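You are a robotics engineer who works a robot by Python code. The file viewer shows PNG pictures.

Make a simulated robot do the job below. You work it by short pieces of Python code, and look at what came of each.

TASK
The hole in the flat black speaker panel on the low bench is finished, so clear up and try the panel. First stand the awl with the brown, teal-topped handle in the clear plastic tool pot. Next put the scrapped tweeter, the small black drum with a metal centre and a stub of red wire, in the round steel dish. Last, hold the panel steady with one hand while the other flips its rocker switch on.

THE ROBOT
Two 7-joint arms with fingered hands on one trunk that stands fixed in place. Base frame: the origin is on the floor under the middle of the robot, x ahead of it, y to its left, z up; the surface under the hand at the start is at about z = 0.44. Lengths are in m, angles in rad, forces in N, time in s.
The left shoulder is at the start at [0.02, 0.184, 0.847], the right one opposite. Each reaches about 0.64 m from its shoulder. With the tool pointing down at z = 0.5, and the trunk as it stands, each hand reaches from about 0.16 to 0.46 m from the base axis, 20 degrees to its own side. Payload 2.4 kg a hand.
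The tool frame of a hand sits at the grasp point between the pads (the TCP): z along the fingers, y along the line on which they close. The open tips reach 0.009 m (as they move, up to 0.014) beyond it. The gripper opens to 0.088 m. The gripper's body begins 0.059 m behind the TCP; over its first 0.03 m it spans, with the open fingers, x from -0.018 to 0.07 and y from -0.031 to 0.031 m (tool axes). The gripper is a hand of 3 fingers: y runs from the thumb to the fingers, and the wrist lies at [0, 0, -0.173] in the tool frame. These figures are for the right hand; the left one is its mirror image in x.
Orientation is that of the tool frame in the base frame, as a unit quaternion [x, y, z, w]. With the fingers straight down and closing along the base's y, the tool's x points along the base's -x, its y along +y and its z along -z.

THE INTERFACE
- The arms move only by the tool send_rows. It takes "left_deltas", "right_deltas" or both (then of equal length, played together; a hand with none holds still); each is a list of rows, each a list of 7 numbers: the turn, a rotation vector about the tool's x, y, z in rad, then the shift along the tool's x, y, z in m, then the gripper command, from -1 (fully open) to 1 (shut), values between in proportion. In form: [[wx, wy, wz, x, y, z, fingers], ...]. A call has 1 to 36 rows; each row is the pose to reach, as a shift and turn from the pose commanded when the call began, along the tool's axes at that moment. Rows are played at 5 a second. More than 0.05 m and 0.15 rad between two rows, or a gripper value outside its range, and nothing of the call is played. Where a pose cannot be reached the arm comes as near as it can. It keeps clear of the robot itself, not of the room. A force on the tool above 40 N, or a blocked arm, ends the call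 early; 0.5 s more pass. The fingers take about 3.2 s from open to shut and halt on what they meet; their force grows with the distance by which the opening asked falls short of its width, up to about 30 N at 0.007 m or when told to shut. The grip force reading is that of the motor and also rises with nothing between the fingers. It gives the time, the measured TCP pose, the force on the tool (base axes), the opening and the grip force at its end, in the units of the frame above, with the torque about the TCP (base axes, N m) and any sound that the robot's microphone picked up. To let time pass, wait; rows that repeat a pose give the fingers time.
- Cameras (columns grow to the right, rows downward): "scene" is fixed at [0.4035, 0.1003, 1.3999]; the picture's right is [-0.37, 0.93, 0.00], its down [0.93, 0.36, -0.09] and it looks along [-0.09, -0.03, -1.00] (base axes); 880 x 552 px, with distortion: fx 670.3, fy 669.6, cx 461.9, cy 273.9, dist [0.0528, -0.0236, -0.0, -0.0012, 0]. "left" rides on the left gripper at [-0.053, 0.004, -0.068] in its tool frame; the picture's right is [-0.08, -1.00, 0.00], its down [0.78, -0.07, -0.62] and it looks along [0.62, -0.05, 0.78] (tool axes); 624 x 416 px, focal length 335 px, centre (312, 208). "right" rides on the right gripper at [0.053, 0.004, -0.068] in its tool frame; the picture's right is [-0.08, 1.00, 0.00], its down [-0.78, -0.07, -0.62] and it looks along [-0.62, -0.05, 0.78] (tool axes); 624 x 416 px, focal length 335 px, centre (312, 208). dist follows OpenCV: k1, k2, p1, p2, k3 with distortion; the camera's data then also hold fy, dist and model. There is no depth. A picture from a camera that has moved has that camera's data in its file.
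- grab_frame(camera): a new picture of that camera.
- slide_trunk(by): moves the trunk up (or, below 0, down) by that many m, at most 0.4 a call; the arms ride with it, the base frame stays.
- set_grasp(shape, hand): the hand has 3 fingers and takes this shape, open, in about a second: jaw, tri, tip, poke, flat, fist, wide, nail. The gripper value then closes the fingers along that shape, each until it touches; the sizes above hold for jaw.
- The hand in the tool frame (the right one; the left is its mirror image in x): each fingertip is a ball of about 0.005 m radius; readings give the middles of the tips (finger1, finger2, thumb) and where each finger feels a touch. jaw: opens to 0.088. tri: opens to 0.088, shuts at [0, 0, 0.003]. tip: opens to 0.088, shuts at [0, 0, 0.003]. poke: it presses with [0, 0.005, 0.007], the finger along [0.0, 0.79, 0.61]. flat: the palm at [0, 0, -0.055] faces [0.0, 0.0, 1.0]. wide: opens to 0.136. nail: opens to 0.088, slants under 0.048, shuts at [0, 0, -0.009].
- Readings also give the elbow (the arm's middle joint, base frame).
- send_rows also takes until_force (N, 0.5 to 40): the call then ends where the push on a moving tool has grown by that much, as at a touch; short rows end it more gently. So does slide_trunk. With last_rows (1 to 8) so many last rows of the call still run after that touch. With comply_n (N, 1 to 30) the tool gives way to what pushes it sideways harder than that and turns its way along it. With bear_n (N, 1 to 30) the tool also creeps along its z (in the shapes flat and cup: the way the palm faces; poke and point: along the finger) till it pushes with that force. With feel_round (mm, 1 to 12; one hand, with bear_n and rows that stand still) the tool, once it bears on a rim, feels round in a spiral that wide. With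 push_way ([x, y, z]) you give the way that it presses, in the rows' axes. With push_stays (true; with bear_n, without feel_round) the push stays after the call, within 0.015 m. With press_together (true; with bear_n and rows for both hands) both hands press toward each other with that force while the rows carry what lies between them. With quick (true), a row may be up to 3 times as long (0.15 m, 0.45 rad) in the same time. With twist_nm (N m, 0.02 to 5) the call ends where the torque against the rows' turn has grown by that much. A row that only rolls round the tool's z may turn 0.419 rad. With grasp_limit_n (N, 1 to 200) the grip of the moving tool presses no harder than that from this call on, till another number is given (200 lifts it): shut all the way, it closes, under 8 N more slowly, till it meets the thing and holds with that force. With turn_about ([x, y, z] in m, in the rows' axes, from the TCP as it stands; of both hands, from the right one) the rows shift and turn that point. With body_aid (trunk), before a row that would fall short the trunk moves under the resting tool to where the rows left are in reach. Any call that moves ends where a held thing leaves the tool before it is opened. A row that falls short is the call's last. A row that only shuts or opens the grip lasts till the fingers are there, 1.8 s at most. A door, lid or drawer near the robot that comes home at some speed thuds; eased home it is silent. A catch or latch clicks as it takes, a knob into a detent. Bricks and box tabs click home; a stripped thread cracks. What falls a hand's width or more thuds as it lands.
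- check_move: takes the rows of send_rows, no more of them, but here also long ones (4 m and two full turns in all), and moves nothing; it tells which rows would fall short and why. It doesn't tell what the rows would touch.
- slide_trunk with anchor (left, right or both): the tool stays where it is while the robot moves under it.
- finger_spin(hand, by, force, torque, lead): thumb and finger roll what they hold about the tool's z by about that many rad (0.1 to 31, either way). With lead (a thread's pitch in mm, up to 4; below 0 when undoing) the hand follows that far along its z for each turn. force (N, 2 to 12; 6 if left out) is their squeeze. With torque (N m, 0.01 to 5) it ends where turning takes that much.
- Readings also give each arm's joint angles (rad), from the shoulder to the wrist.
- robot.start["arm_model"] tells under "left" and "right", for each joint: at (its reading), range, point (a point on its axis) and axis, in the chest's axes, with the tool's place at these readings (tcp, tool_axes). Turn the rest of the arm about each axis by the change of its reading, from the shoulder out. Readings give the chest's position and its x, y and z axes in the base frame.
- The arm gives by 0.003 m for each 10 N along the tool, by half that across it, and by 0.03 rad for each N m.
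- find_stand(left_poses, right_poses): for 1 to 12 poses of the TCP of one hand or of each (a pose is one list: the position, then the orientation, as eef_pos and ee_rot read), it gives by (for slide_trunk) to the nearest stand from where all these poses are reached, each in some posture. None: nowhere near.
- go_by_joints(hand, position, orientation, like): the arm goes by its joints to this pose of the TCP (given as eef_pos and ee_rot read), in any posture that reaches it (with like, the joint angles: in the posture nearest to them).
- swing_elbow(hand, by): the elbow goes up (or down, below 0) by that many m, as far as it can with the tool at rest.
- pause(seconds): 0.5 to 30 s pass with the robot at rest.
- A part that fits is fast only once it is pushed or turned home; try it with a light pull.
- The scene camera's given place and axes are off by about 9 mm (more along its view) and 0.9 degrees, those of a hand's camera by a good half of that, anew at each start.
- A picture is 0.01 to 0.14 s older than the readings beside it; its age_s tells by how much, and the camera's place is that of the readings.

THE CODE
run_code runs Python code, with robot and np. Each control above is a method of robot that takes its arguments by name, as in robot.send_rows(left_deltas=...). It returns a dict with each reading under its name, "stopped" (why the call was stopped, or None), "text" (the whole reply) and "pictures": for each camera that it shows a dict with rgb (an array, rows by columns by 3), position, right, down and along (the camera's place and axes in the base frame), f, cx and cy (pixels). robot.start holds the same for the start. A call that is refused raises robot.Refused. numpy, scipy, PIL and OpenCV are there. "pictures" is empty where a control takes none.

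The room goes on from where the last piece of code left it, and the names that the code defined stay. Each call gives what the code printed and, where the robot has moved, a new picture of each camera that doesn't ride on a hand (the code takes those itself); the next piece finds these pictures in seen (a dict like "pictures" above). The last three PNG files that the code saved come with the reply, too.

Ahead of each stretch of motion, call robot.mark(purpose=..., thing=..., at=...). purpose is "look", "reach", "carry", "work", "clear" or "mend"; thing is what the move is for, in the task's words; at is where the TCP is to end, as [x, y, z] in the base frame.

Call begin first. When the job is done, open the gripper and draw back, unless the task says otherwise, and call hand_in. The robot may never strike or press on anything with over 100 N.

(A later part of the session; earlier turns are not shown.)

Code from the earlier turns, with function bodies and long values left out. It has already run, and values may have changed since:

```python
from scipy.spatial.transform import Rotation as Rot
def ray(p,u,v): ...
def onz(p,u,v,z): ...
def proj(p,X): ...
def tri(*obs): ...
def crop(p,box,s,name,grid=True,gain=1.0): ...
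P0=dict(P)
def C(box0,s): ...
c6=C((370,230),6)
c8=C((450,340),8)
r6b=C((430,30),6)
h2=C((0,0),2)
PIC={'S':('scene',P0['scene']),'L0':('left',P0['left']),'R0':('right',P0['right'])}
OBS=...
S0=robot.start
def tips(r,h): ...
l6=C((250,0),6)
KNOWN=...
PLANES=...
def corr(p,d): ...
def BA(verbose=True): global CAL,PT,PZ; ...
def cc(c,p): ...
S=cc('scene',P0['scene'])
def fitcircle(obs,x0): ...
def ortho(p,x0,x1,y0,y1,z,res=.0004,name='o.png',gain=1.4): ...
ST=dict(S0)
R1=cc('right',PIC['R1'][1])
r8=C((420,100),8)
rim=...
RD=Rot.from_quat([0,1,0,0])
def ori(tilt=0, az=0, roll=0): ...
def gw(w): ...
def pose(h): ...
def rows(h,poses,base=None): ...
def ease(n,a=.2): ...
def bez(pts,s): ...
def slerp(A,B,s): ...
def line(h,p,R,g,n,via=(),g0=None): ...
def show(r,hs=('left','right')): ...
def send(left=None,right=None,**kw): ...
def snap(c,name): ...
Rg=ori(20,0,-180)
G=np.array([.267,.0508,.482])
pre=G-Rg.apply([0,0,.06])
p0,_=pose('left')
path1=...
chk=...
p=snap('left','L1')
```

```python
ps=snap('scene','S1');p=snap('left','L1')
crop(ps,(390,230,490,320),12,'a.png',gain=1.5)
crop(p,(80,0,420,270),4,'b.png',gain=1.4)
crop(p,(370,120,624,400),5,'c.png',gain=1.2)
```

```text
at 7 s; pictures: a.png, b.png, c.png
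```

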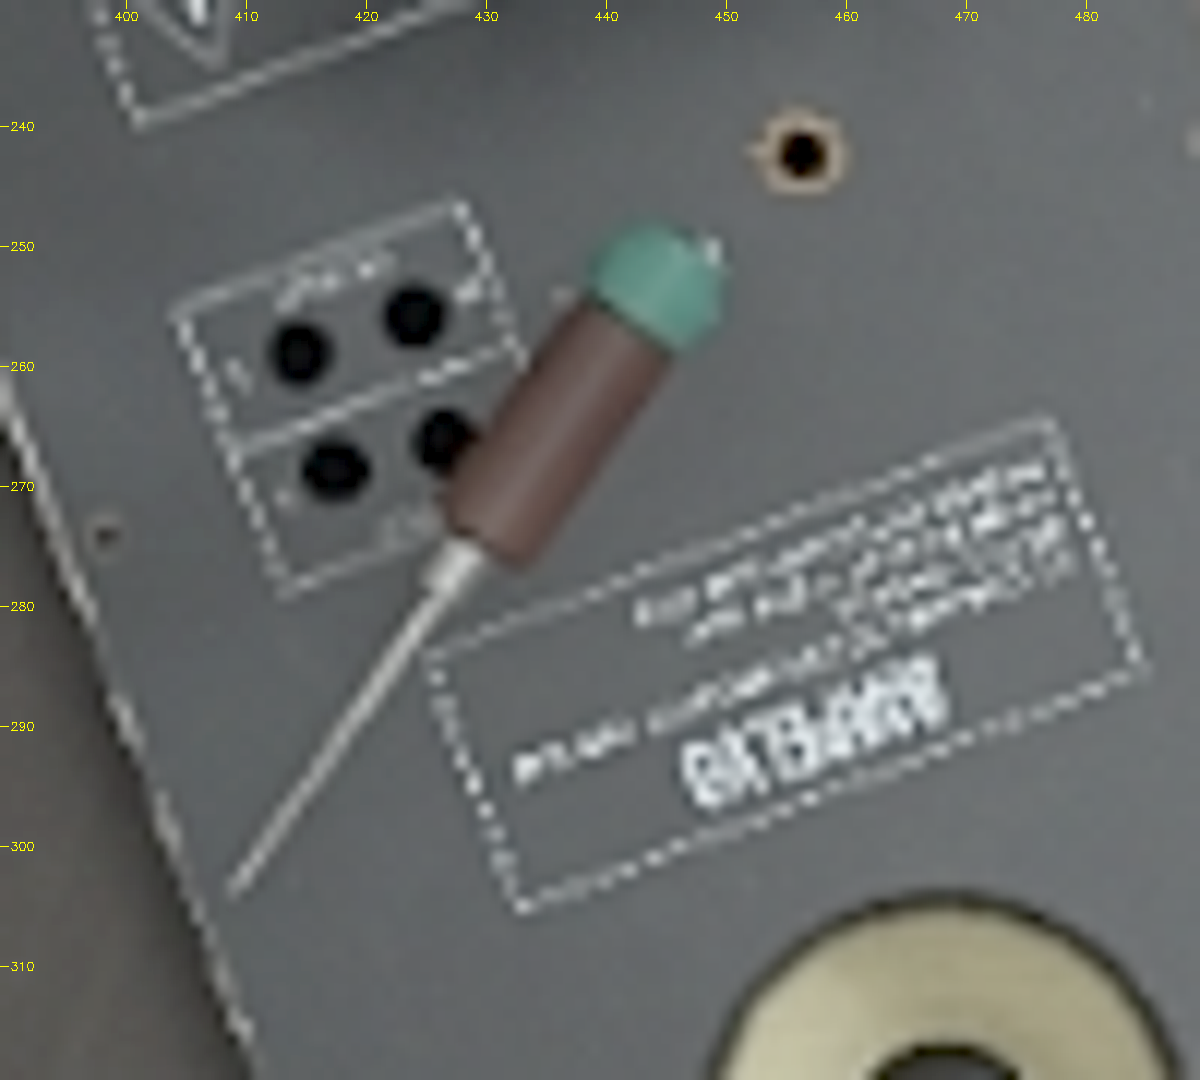

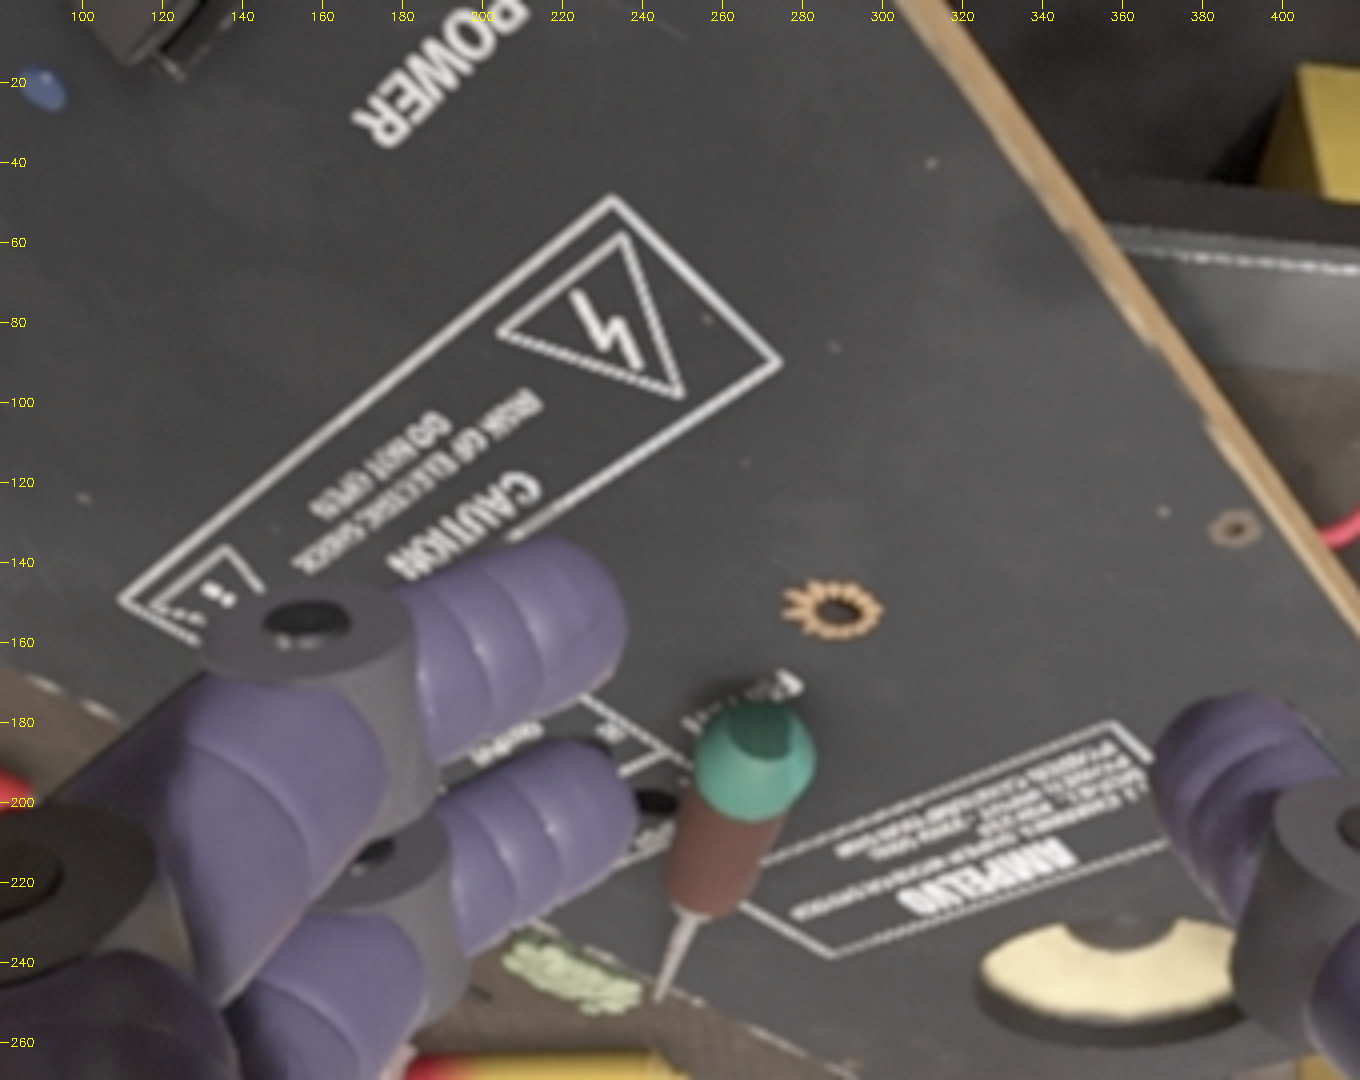

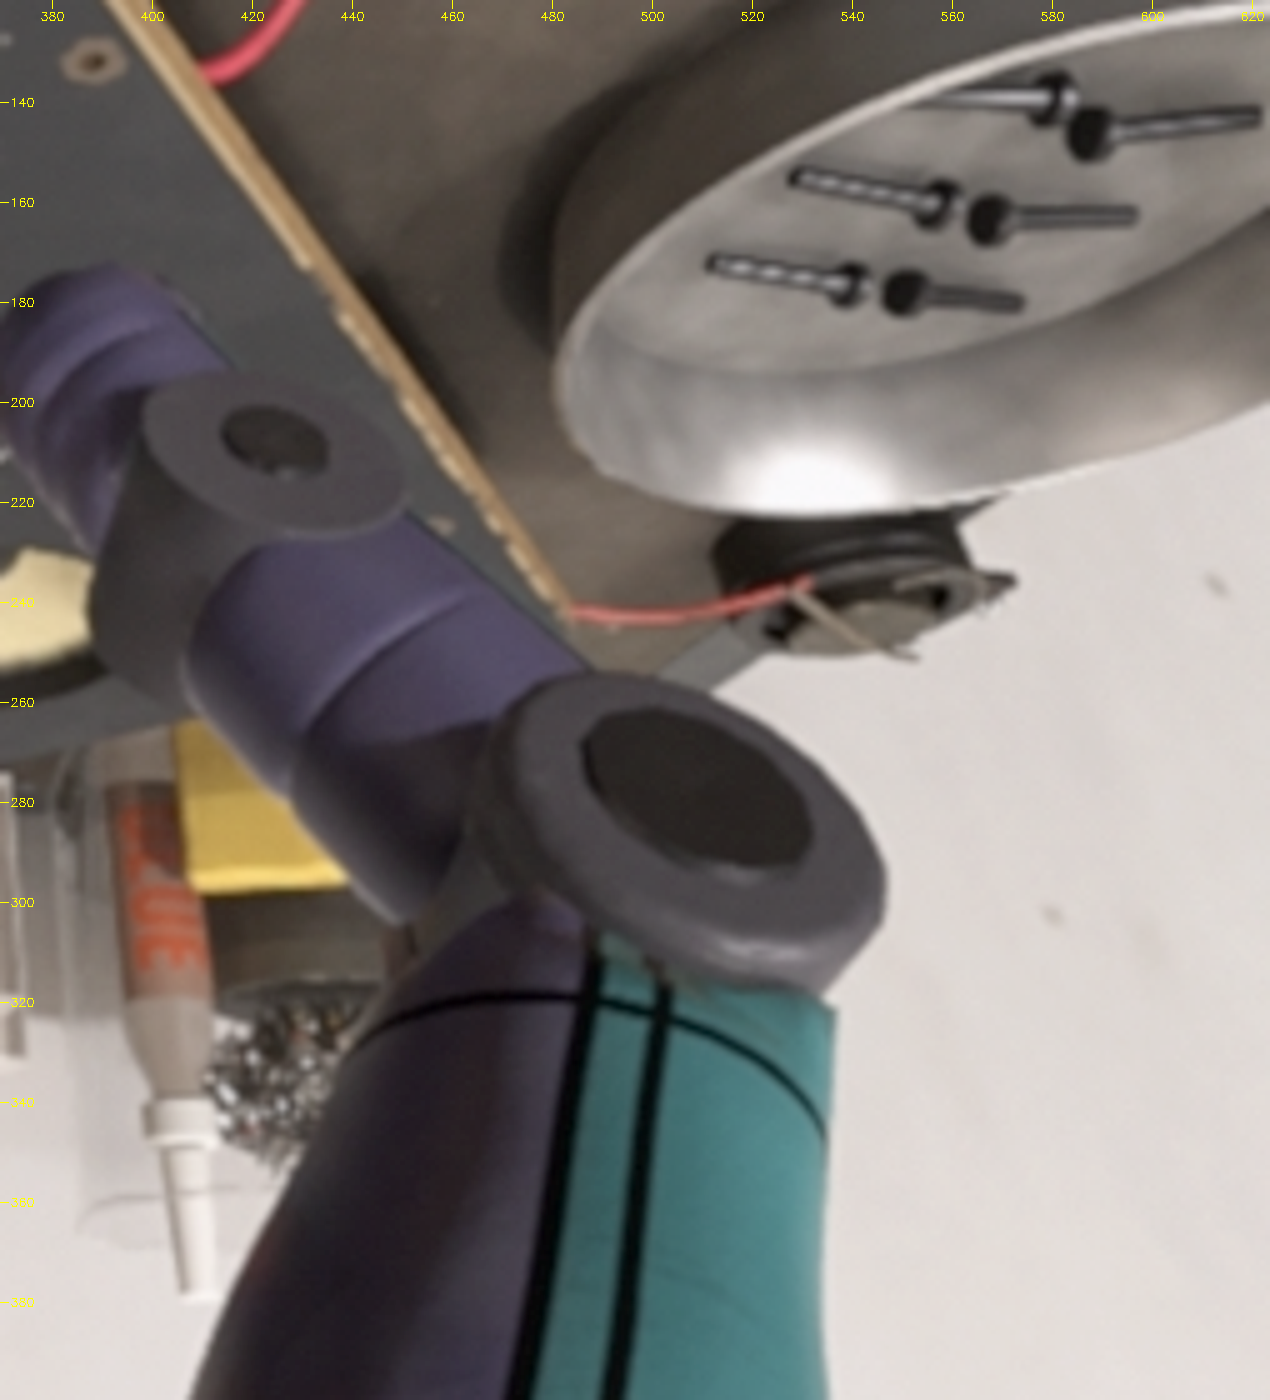

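```python
s12=C((390,230),12);a4=C((80,0),4);a5=C((370,120),5)
def add(k,**o):OBS.setdefault(k,{}).update(o)
add('cauTR',L1=a4(612,198));add('cauBR',L1=a4(779,362));add('h1',L1=a4(1235,528));add('labA',L1=a4(1115,723));add('labC',L1=a4(832,956));add('led',L1=a4(44,88))
add('hole',L1=a4(838,610),S=s12(802,153));PLANES['panel'].append('hole')
add('nozzle',L1=a5(198,1296),S=c8(288,637),R1=r8(651,692))
add('yel2',L1=a5(192,886))
add('tip2',L1=a4(657,1001),S=s12(230,895))
add('butt2',L1=a4(762,731),S=s12(692,235))
add('cap2',L1=a4(756,762),S=s12(662,280))
add('wireroot',L1=a5(808,582),S=c8(888,162),R0=r6b(755,200))
add('screwA',L1=a5(708,262),S=c6(1029,452));add('screwB',L1=a5(1024,304),S=c6(1200,531));add('screwC',L1=a5(1262,115),S=c6(1254,388),L0=l6(427,42))
BA()
S=cc('scene',P0['scene'])
for uv in[(692,235),(632,322),(485,548),(230,895)]:print(onz(S,*s12(*uv),PT['cap2'][2]))
L1=cc('left',PIC['L1'][1])
for t in tips(ST,'left'):print(proj(L1,t))
```

```text
{'scene': array([-0.0079,  0.0092, -0.0349, -0.0106, -0.0007,  0.0076]), 'left': array([ 0.0031,  0.0015, -0.0009,  0.0008,  0.0025, -0.0019]), 'right': array([-0.0001, -0.0004, -0.002 , -0.0006,  0.0026, -0.0054])} {'panel': np.float64(0.4750683422150866), 'bench': np.float64(0.4394290589734258)} {'panel': np.float64(0.002834520879605902), 'bench': np.float64(0.0034537502994674606)} 13.600852444254585
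labA [0.3223 0.0826 0.4753] [0.0008 0.0006 0.0028] {'S': [-0.3, 0.0], 'L0': [-0.2, 0.1], 'L1': [0.2, -0.0]}
labB [0.3471 0.1043 0.4748] [0.0009 0.0007 0.003 ] {'S': [-0.0, -0.1], 'R0': [0.2, 0.3]}
labC [0.4001 0.0449 0.4753] [0.0011 0.0008 0.0029] {'S': [-0.0, -0.0], 'R0': [-0.1, 0.1], 'L1': [0.1, -0.1]}
labD [0.3759 0.0229 0.4754] [0.0011 0.0009 0.003 ] {'S': [-0.1, 0.2], 'R0': [-0.0, -0.6]}
ioTR [0.3232 0.0073 0.475 ] [0.0009 0.0009 0.003 ] {'S': [-0.0, -0.0], 'R0': [0.1, -0.4], 'L0': [0.2, -0.2]}
ioTL [ 0.348  -0.0199  0.475 ] [0.0011 0.001  0.003 ] {'S': [0.1, -0.1], 'R0': [-0.0, 0.2]}
ioBL [0.3749 0.0046 0.4749] [0.0011 0.001  0.003 ] {'S': [0.1, -0.1], 'R0': [-0.1, 0.3]}
ioBR [0.3503 0.0318 0.4752] [0.001  0.0008 0.003 ] {'S': [0.0, 0.1], 'R0': [-0.1, -0.1]}
cauBL [ 0.3286 -0.0321  0.475 ] [0.0011 0.0011 0.003 ] {'S': [0.1, -0.1], 'R0': [-0.1, 0.2]}
h1 [0.2843 0.0887 0.4749] [0.0008 0.0006 0.0028] {'S': [0.0, 0.1], 'L0': [0.2, 0.2], 'L1': [0.0, -0.0]}
h2 [0.3653 0.1576 0.4751] [0.001  0.0007 0.003 ] {'S': [-0.0, 0.0], 'R0': [0.0, -0.1]}
h3 [ 0.3758 -0.018   0.4751] [0.0012 0.0011 0.003 ] {'S': [0.0, 0.0], 'R0': [-0.1, 0.0]}
h4 [0.452  0.0506 0.4751] [0.0013 0.001  0.003 ] {'S': [-0.1, 0.0], 'R0': [0.1, -0.1]}
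h5 [0.465  0.1003 0.4751] [0.0014 0.0009 0.003 ] {'S': [-0.1, 0.0], 'R0': [0.1, -0.1]}
cauTR [0.2499 0.0219 0.4752] [0.0009 0.0008 0.0029] {'S': [0.2, -0.0], 'L0': [-0.0, -0.2], 'L1': [-0.1, -0.0]}
cauBR [0.2663 0.0367 0.4751] [0.0009 0.0007 0.0029] {'S': [0.0, -0.3], 'L0': [0.1, -0.4], 'L1': [0.1, -0.0]}
led [ 0.244  -0.0245  0.4761] [0.001  0.001  0.0029] {'S': [0.1, 0.3], 'L0': [-0.1, 0.1], 'L1': [-0.2, -0.0]}
h6 [ 0.1979 -0.0294  0.4747] [0.0011 0.0012 0.003 ] {'S': [0.1, 0.0], 'L0': [0.3, 0.2]}
awltip [0.3463 0.0496 0.4817] [0.001  0.0008 0.0038] {'S': [0.1, -0.0], 'R0': [-0.1, 0.1]}
awlcap [0.2584 0.0505 0.4839] [0.0009 0.0009 0.0033] {'S': [0.1, -0.1], 'L0': [0.1, -0.2]}
awlferr [0.2991 0.0495 0.4822] [0.0009 0.0009 0.0033] {'S': [-0.2, 0.5], 'L0': [-0.1, 0.8]}
speck1 [0.5078 0.2542 0.4394] [0.0016 0.0013 0.0035] {'S': [-0.0, 0.0], 'R0': [0.1, -0.0]}
speck2 [0.4585 0.2453 0.4394] [0.0014 0.0011 0.0035] {'S': [-0.0, 0.0], 'R0': [0.1, -0.0]}
speck3 [0.4996 0.1198 0.4394] [0.0016 0.001  0.0035] {'S': [0.0, -0.0], 'R0': [-0.1, 0.1]}
twc [0.4166 0.2609 0.4576] [0.0012 0.0012 0.0036] {'S': [-0.0, 0.0], 'R0': [0.0, -0.0]}
wireend [0.4232 0.2113 0.4536] [0.0012 0.001  0.0037] {'S': [0.0, -0.0], 'R0': [-0.1, 0.1]}
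yel1 [0.4826 0.196  0.4822] [0.0014 0.0011 0.0035] {'S': [-0.1, 0.0], 'R0': [0.2, -0.2]}
yel2 [0.4931 0.166  0.4847] [0.0014 0.001  0.0029] {'S': [0.1, -0.1], 'R0': [0.3, 0.6], 'L1': [-0.2, -0.3]}
rivet [0.2817 0.2761 0.4409] [0.0017 0.0013 0.0083] {'S': [-0.1, 0.0], 'L0': [-0.1, 0.1]}
estop [0.0581 0.105  0.2631] [0.0027 0.0015 0.0059] {'S': [0.1, -0.0], 'L0': [0.2, -0.1]}
bcorner [0.2748 0.2823 0.4394] [0.001  0.0009 0.0036] {'S': [0.1, -0.1], 'L0': [0.1, -0.1]}
strip [0.2743 0.2644 0.4395] [0.001  0.0008 0.0036] {'S': [-0.0, -0.1], 'L0': [-0.1, -0.2]}
strip2 [0.2892 0.2645 0.4394] [0.001  0.0008 0.0036] {'S': [-0.1, 0.1], 'L0': [-0.0, 0.2]}
hole [0.3033 0.0435 0.4752] [0.0009 0.0007 0.0028] {'L1': [-0.1, -0.0], 'S': [0.1, 0.1]}
nozzle [0.514  0.1656 0.5557] [0.0015 0.001  0.0028] {'L1': [0.2, 0.1], 'S': [-0.1, 0.1], 'R1': [-0.0, -0.2]}
tip2 [0.4109 0.0124 0.4818] [0.0013 0.0009 0.0029] {'L1': [0.0, 0.0], 'S': [-0.0, -0.0]}
butt2 [0.3181 0.0348 0.4839] [0.001  0.0008 0.0028] {'L1': [0.3, 0.0], 'S': [-0.3, -0.1]}
cap2 [0.3245 0.0338 0.4845] [0.001  0.0008 0.0028] {'L1': [0.1, 0.0], 'S': [-0.1, -0.0]}
wireroot [0.4068 0.2448 0.4561] [0.0012 0.001  0.0029] {'L1': [-0.1, 0.2], 'S': [0.2, 0.0], 'R0': [-0.4, -0.1]}
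screwA [0.3418 0.1915 0.4444] [0.0009 0.0007 0.0029] {'L1': [0.1, -0.0], 'S': [-0.1, 0.0]}
screwB [0.3446 0.2377 0.4452] [0.001  0.0009 0.0029] {'L1': [-0.2, 0.1], 'S': [0.2, -0.1]}
screwC [0.307  0.2376 0.4452] [0.0008 0.0007 0.0029] {'L1': [-0.1, 0.1], 'S': [-0.0, -0.1], 'L0': [-0.3, 0.0]}
[[-0.6, 0.2], [-0.4, 0.8], [2.5, -1.1]]
[0.3182 0.0353 0.4845]
[0.3305 0.0324 0.4845]
[0.3618 0.0259 0.4845]
[0.4109 0.0127 0.4845]
[220.1709 151.6385]
[225.5571 207.1958]
[394.1344 199.1792]
at 7 s; pictures: none, as the robot has not moved
```

```python
tp=tips(ST,'left')
KNOWN+= [('L1',tp[0],(216.5,153.8),3),('L1',tp[1],(221.3,202),3),('L1',tp[2],(388.8,193.8),3)]
BA(['butt2','cap2','tip2'])
S=cc('scene',P0['scene'])
A0=onz(S,*s12(692,235),PT['cap2'][2]);A1=onz(S,*s12(632,322),PT['cap2'][2]);A2=onz(S,*s12(485,548),PT['cap2'][2])
G=A1+(A2-A1)*.0075/np.linalg.norm(A2-A1);Rg=ori(15,-13,-180)
G[2]=PZ['panel']+.008;G=G-Rg.apply([0,0,.003]);print(G)
pre=G-Rg.apply([0,0,.022])
robot.mark(purpose='reach',thing='awl',at=G.tolist())
r=send(left=line('left',pre,Rg,gw(.034),7,via=[pre-Rg.apply([0,0,.03])]))
p=snap('left','L2');crop(p,(0,0,624,416),2,'a.png',gain=1.3)
L2=cc('left',p)
print(tips(ST,'left'),[proj(L2,PT[k]) for k in['butt2','cap2','tip2','hole']])
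```

```text
{'scene': array([-0.009 ,  0.0096, -0.0334, -0.0098,  0.0011,  0.0089]), 'left': array([ 0.0041,  0.0023, -0.0016,  0.0006, -0.0005, -0.0022]), 'right': array([ 0.0004, -0.0006, -0.0021, -0.0002,  0.0024, -0.0041])} {'panel': np.float64(0.47633618122950433), 'bench': np.float64(0.4407945141195029)} {'panel': np.float64(0.0010652750690737646), 'bench': np.float64(0.0021274585585308995)} 16.416752112043536
butt2 [0.3177 0.0354 0.4851] [0.0009 0.0005 0.0011] {'L1': [0.3, 0.0], 'S': [-0.3, -0.1]}
cap2 [0.324  0.0344 0.4858] [0.0009 0.0005 0.0011] {'L1': [0.1, 0.0], 'S': [-0.1, -0.0]}
tip2 [0.4101 0.013  0.4832] [0.0011 0.0007 0.0013] {'L1': [0.1, 0.0], 'S': [-0.0, -0.0]}
[[-0.9, 0.2], [-0.6, 0.8], [2.6, -1.1], [0.7, -4.9], [1.7, 2.3], [1.3, 2.5]]
[0.3366 0.0316 0.4872]
stopped: None
time_s: 9.3
left_eef_pos: [0.3305, 0.0323, 0.5079]
left_ee_rot: [0.985, -0.113, 0.128, 0.014]
left_force: [-0.1, -0.7, -0.3]
left_torque: [0.02, -0.02, -0.04]
left_grip_width: 0.0351
left_grip_force: 0.0
left_shape: jaw
left_fingertips: [[-0.0088, 0.0226, 0.0035], [0.009, 0.0226, 0.0039], [0.0006, -0.023, 0.0018]]
left_joint angles: [1.871, -0.38, 0.225, 1.67, 1.122, 0.175, -2.52]
left_elbow: [0.2388, 0.0923, 0.8865]
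left joints allow a turn about the tool's z of: [0.698, -6.283]
trunk travel left (down, up): [-0.06, 0.77]
chest position: [0.0003, 0.0002, 0.8454]
[[0.318  0.012  0.5022]
 [0.3348 0.0081 0.5064]
 [0.3367 0.0545 0.5063]] [array([302.3064,  93.1263]), array([302.3596, 114.2521]), array([288.9383, 255.9935]), array([328.8538,  15.9972])]
at 9 s; pictures: scene, a.png
```

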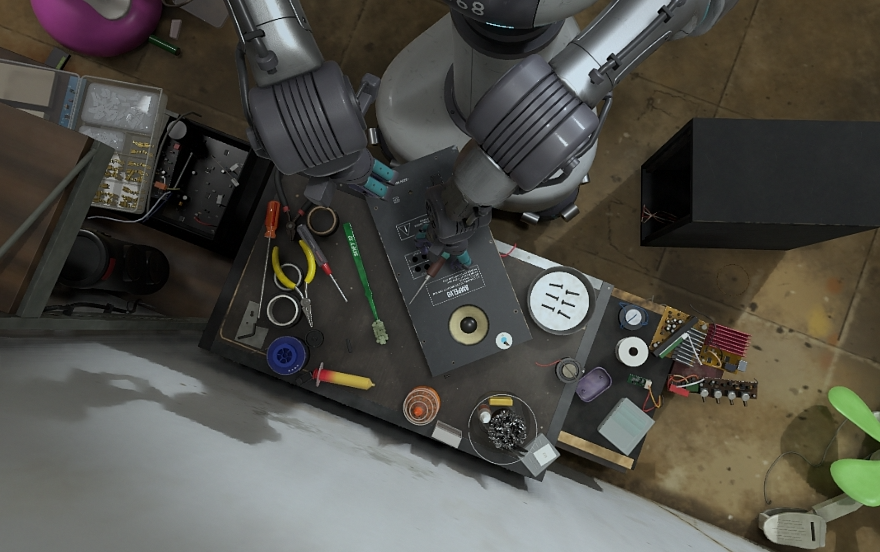

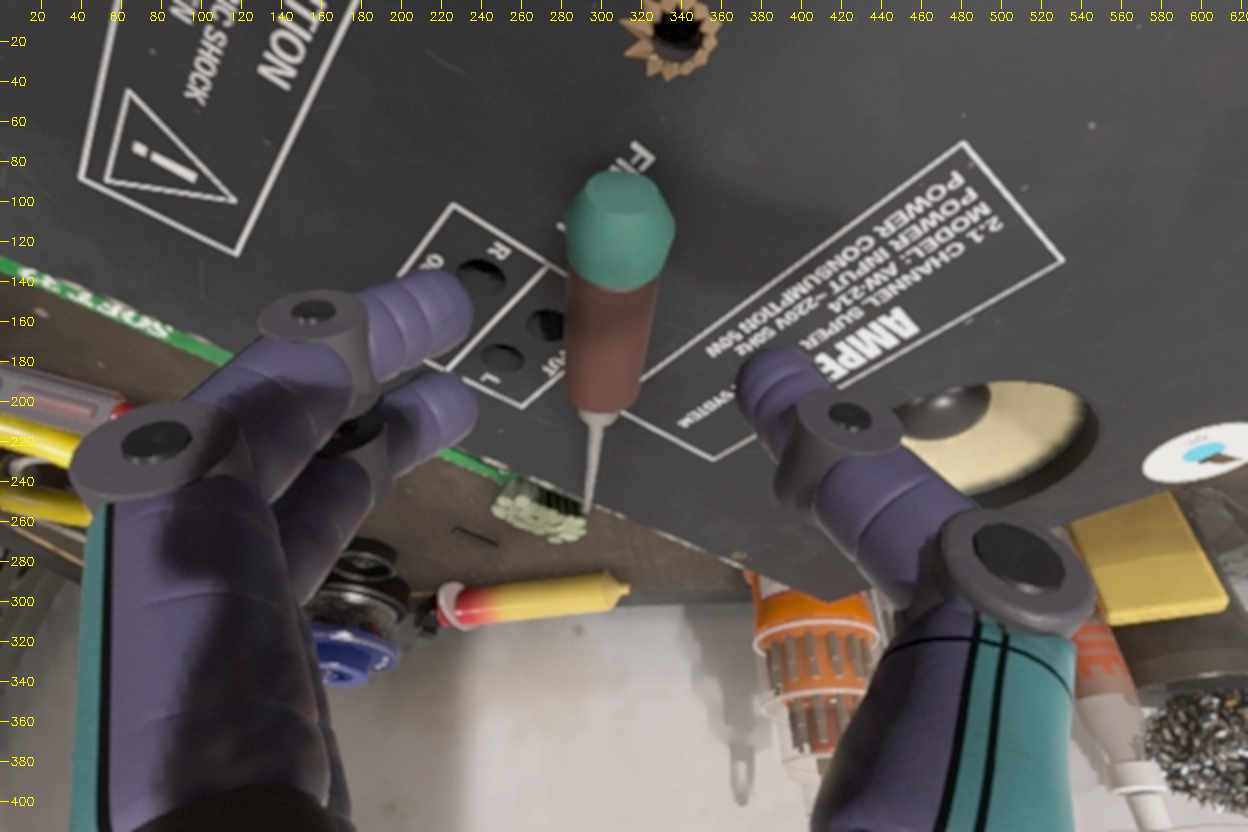

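```python
for k,uv in dict(labA=(964,142),labB=(1064,261),labC=(713,460),ioTR=(453,204),ioBL=(522,408),cauBL=(237,254),hole=(678,33),butt2=(619,192),cap2=(620,229),tip2=(586,514),yel1=(1227,596),yel2=(1112,613)).items():add(k,L2=h2(*uv))
BA(['butt2','cap2','tip2','hole','labA','labB','labC','yel1','yel2'])
L2=cc('left',PIC['L2'][1])
z=PT['cap2'][2]
print([onz(L2,*h2(*uv),z) for uv in[(620,229),(566,229),(675,229),(567,320),(652,320),(609,320),(566,385),(640,385),(603,385)]])
```

```text
{'scene': array([-0.0082,  0.0084, -0.0342, -0.0118,  0.0004,  0.005 ]), 'left': array([ 0.0027,  0.0023, -0.0011,  0.0015,  0.0037, -0.0039]), 'right': array([ 0.0007, -0.    , -0.0012,  0.0001,  0.0043, -0.0072])} {'panel': np.float64(0.4757700308580622), 'bench': np.float64(0.4394872297277592)} {'panel': np.float64(0.0009717409864188724), 'bench': np.float64(0.0020222356488171747)} 29.596427685628417
butt2 [0.3187 0.0355 0.4846] [0.0008 0.0004 0.001 ] {'L1': [0.1, 0.5], 'S': [-0.5, 0.1], 'L2': [0.1, -0.3]}
cap2 [0.3246 0.0347 0.4851] [0.0008 0.0004 0.001 ] {'L1': [0.3, -0.3], 'S': [0.0, -0.1], 'L2': [-0.1, 0.2]}
tip2 [0.411  0.0134 0.4826] [0.0009 0.0006 0.0011] {'L1': [-0.1, 0.3], 'S': [-0.1, -0.0], 'L2': [0.2, -0.2]}
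hole [0.3032 0.0447 0.4759] [0.0007 0.0004 0.001 ] {'L1': [0.7, -0.2], 'S': [0.4, -0.0], 'L2': [-0.5, 0.2]}
labA [0.3226 0.0832 0.476 ] [0.0006 0.0004 0.001 ] {'S': [-0.5, 0.2], 'L0': [-0.0, -0.1], 'L1': [-0.0, 0.3], 'L2': [0.1, -0.3]}
labB [0.3471 0.105  0.4754] [0.0007 0.0005 0.001 ] {'S': [-0.0, -0.2], 'R0': [0.2, 0.3], 'L2': [0.0, 0.0]}
labC [0.4001 0.0458 0.476 ] [0.0008 0.0005 0.0011] {'S': [-0.1, -0.1], 'R0': [-0.2, 0.1], 'L1': [-0.0, -0.1], 'L2': [0.2, -0.0]}
yel1 [0.4825 0.1969 0.4818] [0.001  0.0009 0.0013] {'S': [-0.3, 0.1], 'R0': [-0.2, -0.1], 'L2': [0.3, -0.1]}
yel2 [0.4928 0.1678 0.4833] [0.001  0.0008 0.0013] {'S': [0.5, -0.1], 'R0': [0.3, 0.0], 'L1': [0.2, -2.1], 'L2': [-0.7, 1.3]}
[[-0.9, 0.0], [-0.7, 0.6], [2.3, -0.9], [1.0, -5.3], [1.7, 2.5], [2.7, 2.9]]
[array([0.3246, 0.0353, 0.4851]), array([0.3237, 0.0276, 0.4851]), array([0.3256, 0.043 , 0.4851]), array([0.3415, 0.024 , 0.4851]), array([0.3432, 0.0379, 0.4851]), array([0.3423, 0.0309, 0.4851]), array([0.358 , 0.0203, 0.4851]), array([0.3595, 0.0339, 0.4851]), array([0.3587, 0.0271, 0.4851])]
at 9 s; pictures: none, as the robot has not moved
```

```python
G=np.array([.3373,.0319,.4870])
robot.mark(purpose='reach',thing='awl',at=G.tolist())
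r=send(left=line('left',G,Rg,gw(.028),5),until_force=4)
if not r['stopped']:
    r=robot.send_rows(left_deltas=[[0,0,0,0,0,0,1]]*2,grasp_limit_n=12);ST.update(r);show(r,['left'])
p=snap('left','L3');crop(p,(0,0,624,416),2,'a.png',gain=1.3)
print(tips(ST,'left'))
```

```text
stopped: None
time_s: 10.8
left_eef_pos: [0.338, 0.0322, 0.4873]
left_ee_rot: [0.985, -0.111, 0.13, 0.016]
left_force: [0.9, -0.4, -0.9]
left_torque: [-0.01, -0.02, 0.01]
left_grip_width: 0.0282
left_grip_force: 0.0
left_shape: jaw
left_fingertips: [[-0.0078, 0.0184, 0.0033], [0.0078, 0.0194, 0.0029], [0.0007, -0.0194, 0.0032]]
left_joint angles: [1.773, -0.386, 0.18, 1.566, 1.112, 0.157, -2.522]
left_elbow: [0.2414, 0.089, 0.8667]
left joints allow a turn about the tool's z of: [0.524, -6.283]
trunk travel left (down, up): [-0.06, 0.77]
chest position: [0.0003, 0.0001, 0.8455]
time_s: 12.5
left_eef_pos: [0.338, 0.0323, 0.4873]
left_ee_rot: [0.985, -0.111, 0.13, 0.016]
left_force: [-0.2, 0.6, -0.2]
left_mean force: [0.1, 0.01, 0.33]
left_torque: [0.01, 0.02, 0.02]
left_grip_width: 0.0105
left_grip_force: 12.2
left_shape: jaw
left_fingertips: [[-0.0082, 0.0104, 0.0041], [0.0071, 0.0098, 0.003], [0.0005, -0.0084, 0.0024]]
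left_touch: [[-0.008, 0.008, 0.0031], [0.0068, 0.0072, 0.0039], [-0.0003, -0.0064, 0.0029]]
left_joint angles: [1.773, -0.386, 0.18, 1.567, 1.112, 0.157, -2.522]
left_elbow: [0.2414, 0.089, 0.8667]
left joints allow a turn about the tool's z of: [0.524, -6.283]
trunk travel left (down, up): [-0.06, 0.77]
chest position: [0.0003, 0.0002, 0.8455]
[[0.329  0.0237 0.4812]
 [0.3433 0.021  0.4863]
 [0.3409 0.0402 0.4851]]
at 13 s; pictures: scene, a.png
```

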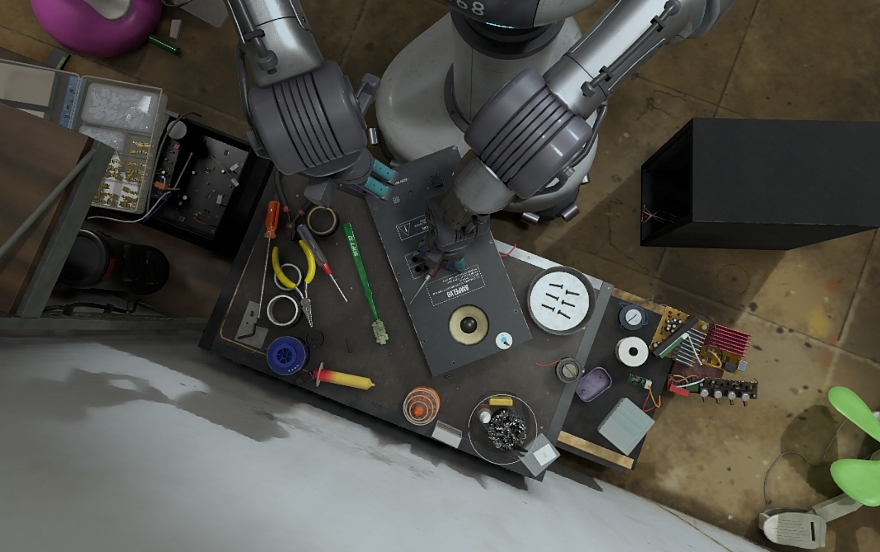

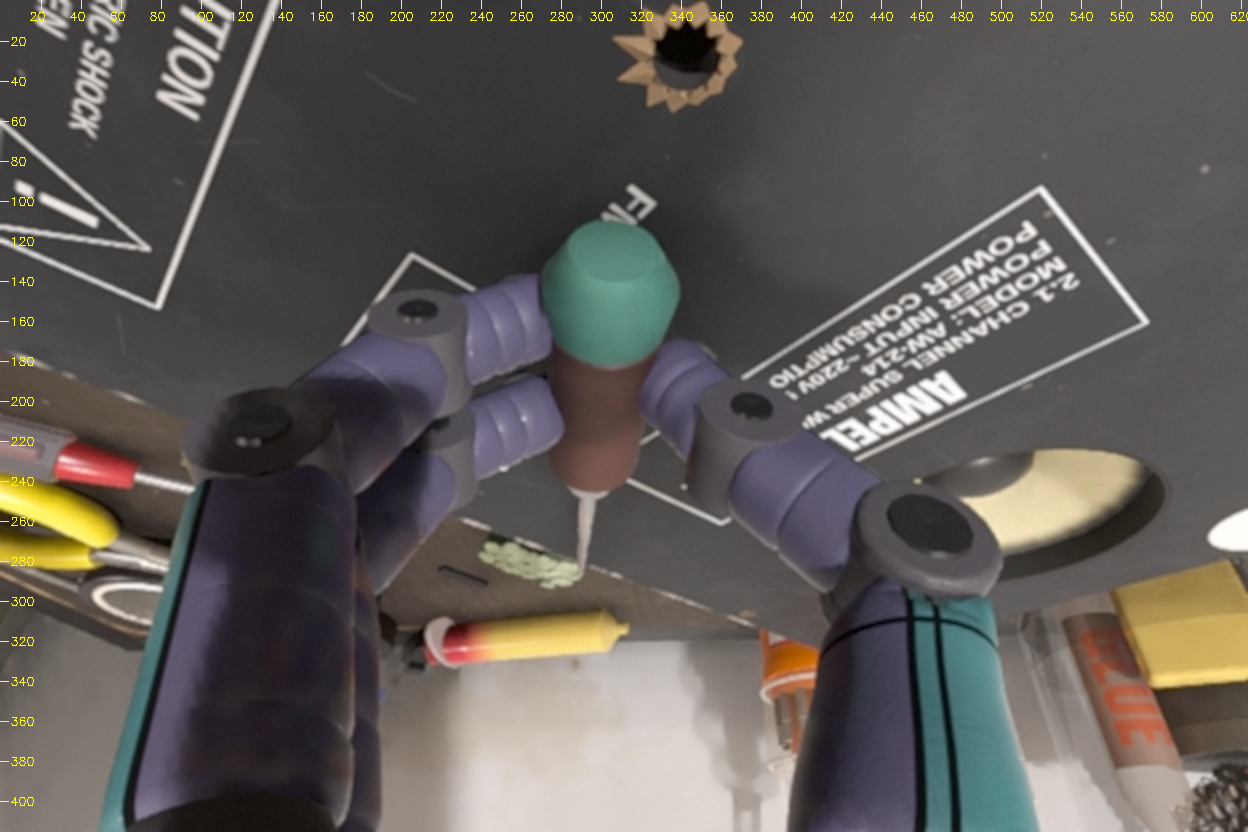

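```python
S=cc('scene',P0['scene']);R1=cc('right',PIC['R1'][1])
rim=fitcircle([(S,[c8(421,434),c8(149,715),c8(694,715),c8(421,996),c8(228,515),c8(615,517)]),(R1,[r8(477,720),r8(600,497),r8(720,430),r8(900,396),r8(1088,570),r8(1030,705),r8(660,875),r8(540,845)])],[.52,.19,.53,.045]);print('pot rim',rim[0],PT['nozzle'],tri((S,*c8(458,720)),(R1,*r8(765,565))))
p0,Rc=pose('left');L3=cc('left',PIC['L3'][1])
tipW=onz(L3,*h2(580,578),PT['tip2'][2]);print(tipW)
tipT=Rc.inv().apply(PT['tip2']-p0);buttT=Rc.inv().apply(PT['butt2']-p0);print(tipT,buttT)
Rp=ori(73,8,0);print('awl dir',Rp.apply(tipT-buttT))
B=np.array([rim[0][0]+.0225,rim[0][1]-.0195])
E=np.array([*B,.578])-Rp.apply(tipT);print(E)
def sm(s,a,b):t=np.clip((s-a)/(b-a),0,1);return t
n=32;sr=np.concatenate([[0,0],ease(n-2,.18)]);sp=ease(n,.12)
path2=[(bez([p0,p0+[0,0,.12],[.38,.15,.66],E+[-.05,0,.01],E],a),ori(15+58*s,-13+21*s,-180*(1-s)),1) for a,s in zip(sp,sr)]
for p_,R_,g in path2[::2]:print(p_,'tip',p_+R_.apply(tipT),'cam',p_+R_.apply([-.07,0,-.06]),'wrist',p_+R_.apply([0,0,-.173]))
print(robot.check_move(left_deltas=rows('left',path2+[(E-[0,0,.05],Rp,1),(E-[0,0,.1],Rp,1)]))['text'])
```

```text
pot rim [0.5184 0.1927 0.5416 0.0446] [0.5136 0.1667 0.5561] (array([0.5195, 0.202 , 0.5172]), [0.0011, 0.0011])
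[0.4112 0.0137 0.4826]
[0.0716 0.0021 0.0241] [-0.0196  0.0012 -0.0025]
awl dir [-0.0014  0.0007 -0.0949]
[0.5391 0.1708 0.6535]
[0.338  0.0323 0.4911] tip [0.411  0.0133 0.4864] cam [0.257 0.051 0.531] wrist [0.2944 0.0424 0.6582]
[0.3387 0.034  0.5108] tip [0.4122 0.0169 0.5067] cam [0.257 0.051 0.55 ] wrist [0.2938 0.0443 0.6776]
[0.3417 0.041  0.539 ] tip [0.4169 0.033  0.5376] cam [0.2574 0.0491 0.5753] wrist [0.2907 0.0519 0.7039]
[0.3475 0.0521 0.564 ] tip [0.4225 0.0606 0.5664] cam [0.2613 0.0442 0.5959] wrist [0.2855 0.0637 0.7251]
[0.3558 0.0658 0.5856] tip [0.4261 0.0933 0.5904] cam [0.2722 0.0397 0.6141] wrist [0.2812 0.0777 0.7412]
[0.3668 0.0812 0.6039] tip [0.4279 0.1254 0.6082] cam [0.2898 0.0388 0.6318] wrist [0.2799 0.0925 0.753 ]
[0.3801 0.097  0.6191] tip [0.4291 0.1546 0.6197] cam [0.3129 0.0417 0.6494] wrist [0.2815 0.107  0.7609]
[0.3957 0.1124 0.6314] tip [0.4308 0.179  0.6251] cam [0.3397 0.0484 0.6669] wrist [0.2859 0.1204 0.7649]
[0.4131 0.1268 0.641 ] tip [0.4344 0.1975 0.6251] cam [0.3684 0.0587 0.6842] wrist [0.293  0.132  0.7655]
[0.432  0.1395 0.6482] tip [0.4409 0.2093 0.6207] cam [0.3973 0.0721 0.7007] wrist [0.3023 0.1414 0.7628]
[0.4518 0.1502 0.6532] tip [0.451  0.2143 0.6132] cam [0.4245 0.0881 0.7156] wrist [0.3135 0.1483 0.7571]
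[0.4721 0.1586 0.6561] tip [0.4652 0.2128 0.6039] cam [0.4488 0.1057 0.7279] wrist [0.3261 0.1524 0.7488]
[0.4921 0.1647 0.6572] tip [0.4832 0.2057 0.5944] cam [0.4691 0.1241 0.7367] wrist [0.3395 0.1539 0.7381]
[0.5111 0.1686 0.6569] tip [0.5042 0.1942 0.5861] cam [0.4846 0.1422 0.7412] wrist [0.3531 0.1528 0.7255]
[0.5281 0.1704 0.6553] tip [0.5257 0.1822 0.5807] cam [0.4962 0.1568 0.7407] wrist [0.3663 0.1504 0.7132]
[0.5375 0.1708 0.6538] tip [0.5385 0.1748 0.5784] cam [0.5018 0.1642 0.7386] wrist [0.374  0.1483 0.7057]
every row is in reach
left fingertips at the last pose, as now bent (base frame): [[0.543, 0.183, 0.561], [0.538, 0.181, 0.546], [0.542, 0.162, 0.554]]
at 13 s; pictures: scene
```

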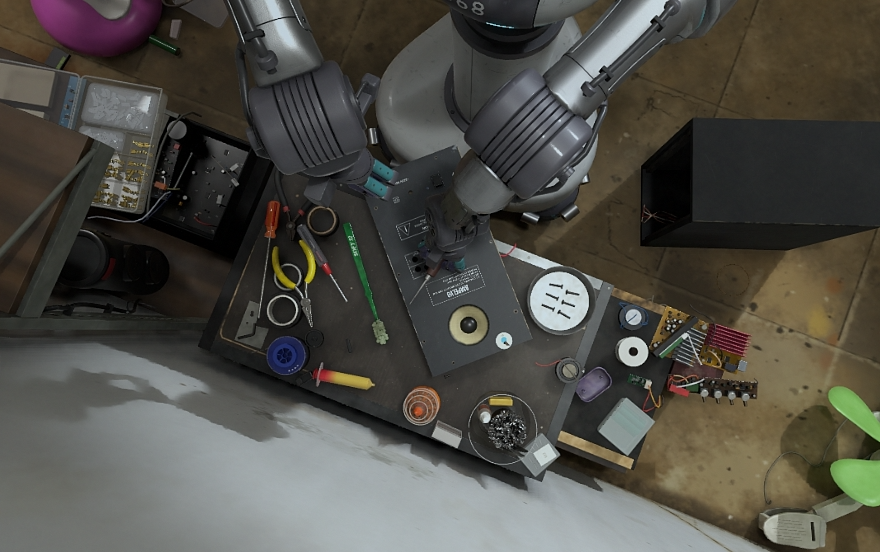

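```python
robot.mark(purpose='carry',thing='awl',at=[float(E[0]),float(E[1]),.555])
r=send(left=path2)
p=snap('left','L4');crop(p,(0,0,624,416),2,'a.png',gain=1.3)
q=snap('right','R2');crop(q,(400,80,624,330),5,'b.png',gain=1.2)
L4=cc('left',p);pc,Rc=pose('left');print(pc+Rc.apply(tipT),proj(L4,pc+Rc.apply(tipT)))
```

```text
stopped: None
time_s: 19.2
left_eef_pos: [0.5385, 0.1719, 0.6538]
left_ee_rot: [-0.058, 0.801, 0.042, 0.594]
left_force: [-0.1, 1.1, 0.4]
left_torque: [0.01, -0.01, 0.02]
left_grip_width: 0.0096
left_grip_force: 12.3
left_shape: jaw
left_fingertips: [[-0.0078, 0.0095, 0.003], [0.0071, 0.0098, 0.003], [-0.0001, -0.0093, 0.0017]]
left_touch: [[-0.0082, 0.0071, 0.0028], [0.0071, 0.0071, 0.0047], [-0.0006, -0.007, 0.003]]
left_joint angles: [1.344, 0.562, 1.319, 1.412, -0.042, 0.983, 0.286]
left_elbow: [0.2267, 0.2887, 0.792]
left joints allow a turn about the tool's z of: [4.887, -3.665]
trunk travel left (down, up): [-0.06, 0.77]
chest position: [-0.0002, -0.0004, 0.8483]
[0.5404 0.1742 0.5783] [282.0272 293.7426]
at 19 s; pictures: scene, a.png, b.png
```

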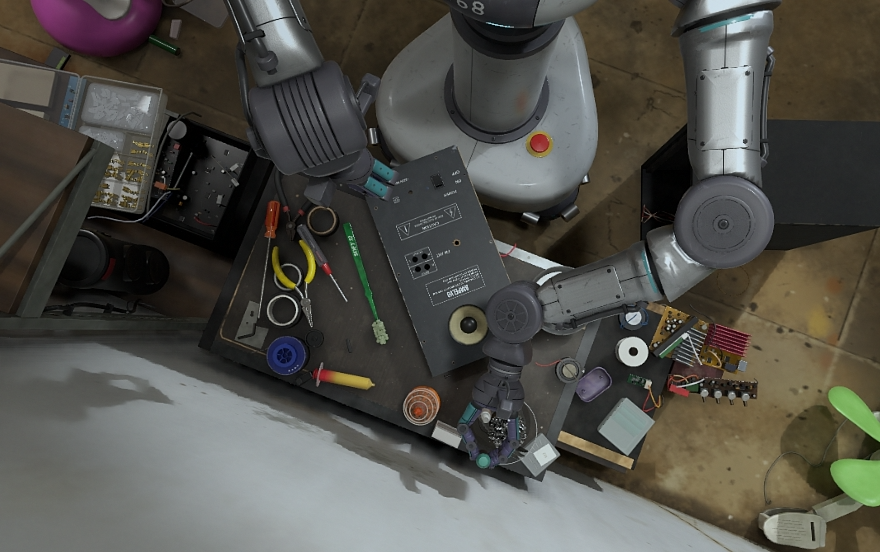

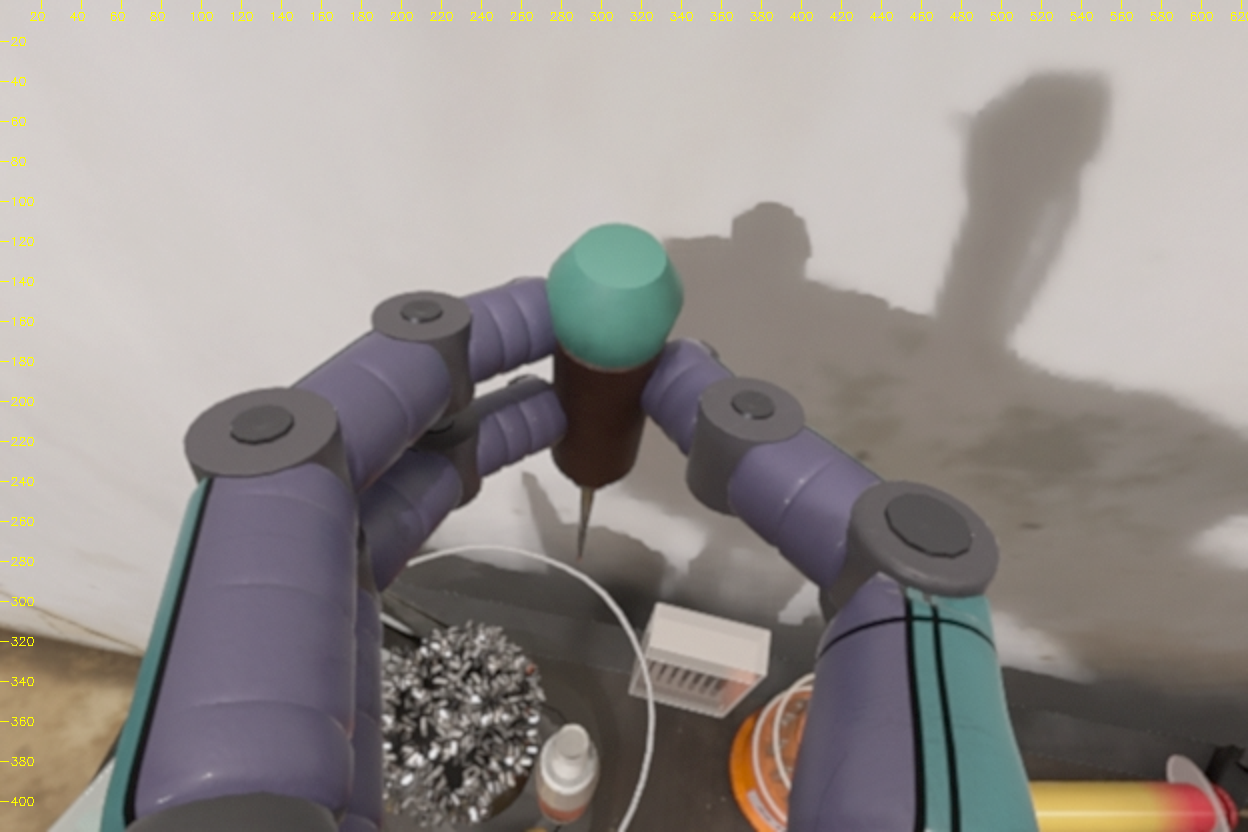

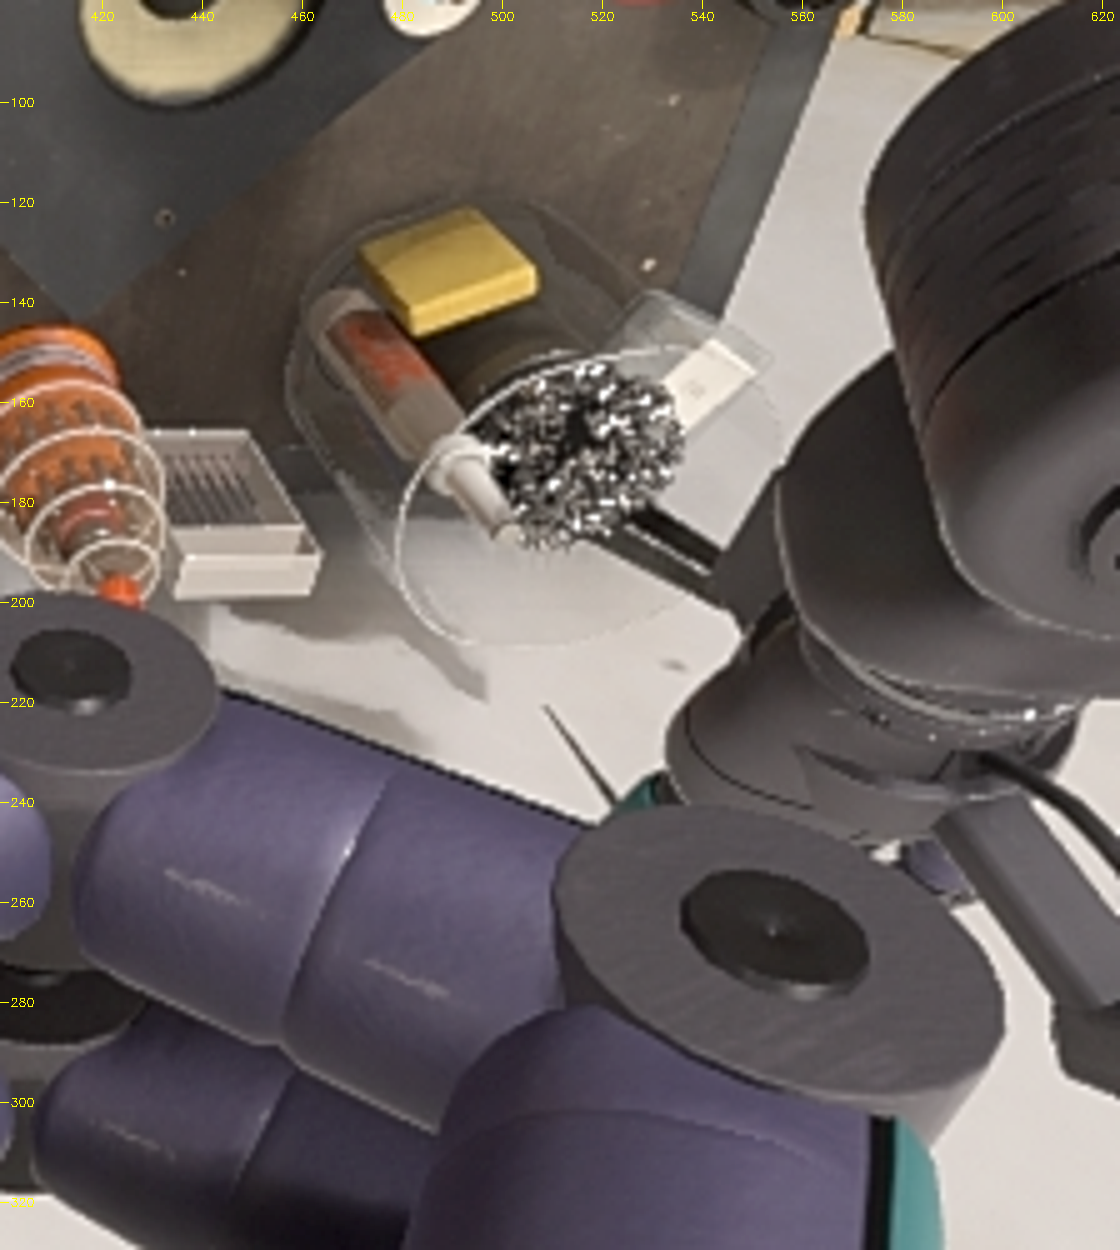

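```python
def rel(p,pos,q):
    R=Rot.from_quat(q).inv();return R.apply(p['position']-pos),R.apply(p['right']),R.apply(p['along'])
print(rel(P0['left'],S0['left_eef_pos'],S0['left_ee_rot']))
print(rel(PIC['L1'][1],[0.2467, 0.0512, 0.5383],[0.985, -0.001, 0.174, 0.0]))
print(rel(PIC['L2'][1],[0.3305, 0.0323, 0.5079],[0.985, -0.113, 0.128, 0.014]))
print(rel(PIC['L3'][1],[0.338, 0.0323, 0.4873],[0.985, -0.111, 0.13, 0.016]))
print(rel(PIC['L4'][1],ST['left_eef_pos'],ST['left_ee_rot']))
print(rel(P0['right'],S0['right_eef_pos'],S0['right_ee_rot']))
print(rel(PIC['R2'][1],ST['right_eef_pos'],ST['right_ee_rot']),ST['right_eef_pos'])
R2=cc('right',PIC['R2'][1]);q5=C((400,80),5)
print('tip',tri((L4,*h2(580,558)),(R2,*q5(544,706))))
print('nozzle',onz(L4,*h2(573,739),.556),tri((L4,*h2(573,739)),(R2,*q5(506,532))))
print([np.linalg.norm(onz(L4,*h2(*uv),.5416)[:2]-rim[0][:2]) for uv in[(420,558),(485,546),(590,580),(635,640),(651,720),(625,825)]])
ps=snap('scene','S2');crop(ps,(440,370,570,490),9,'a.png',gain=1.4)
```

```text
(array([-0.054 ,  0.0039, -0.0695]), array([-0.0833, -0.9965, -0.0005]), array([ 0.6195, -0.0522,  0.7833]))
(array([-0.0513,  0.007 , -0.0681]), array([-0.0867, -0.9962, -0.0022]), array([ 0.6191, -0.0556,  0.7834]))
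(array([-0.051 ,  0.0041, -0.0684]), array([-0.0864, -0.9962,  0.0005]), array([ 0.6208, -0.0535,  0.7821]))
(array([-0.0513,  0.0053, -0.0692]), array([-0.0858, -0.9964,  0.0036]), array([ 0.6195, -0.0504,  0.7834]))
(array([-0.0526,  0.0029, -0.0673]), array([-0.0867, -0.9962, -0.0001]), array([ 0.6183, -0.054 ,  0.7841]))
(array([ 0.0526,  0.006 , -0.0673]), array([-0.0877,  0.9961, -0.0012]), array([-0.6184, -0.0535,  0.784 ]))
(array([ 0.0526,  0.006 , -0.0672]), array([-0.0877,  0.9961, -0.0012]), array([-0.6182, -0.0535,  0.7842])) [0.3229, -0.0477, 0.8177]
tip (array([0.5465, 0.1722, 0.5823]), [0.0, 0.0])
nozzle [0.5143 0.1661 0.556 ] (array([0.5143, 0.1663, 0.5555]), [0.0002, 0.0002])
[np.float64(0.04410327615249286), np.float64(0.04403705733476547), np.float64(0.045222494078578125), np.float64(0.04534376770385028), np.float64(0.04535508192700679), np.float64(0.04571829575062208)]
at 19 s; pictures: a.png
```

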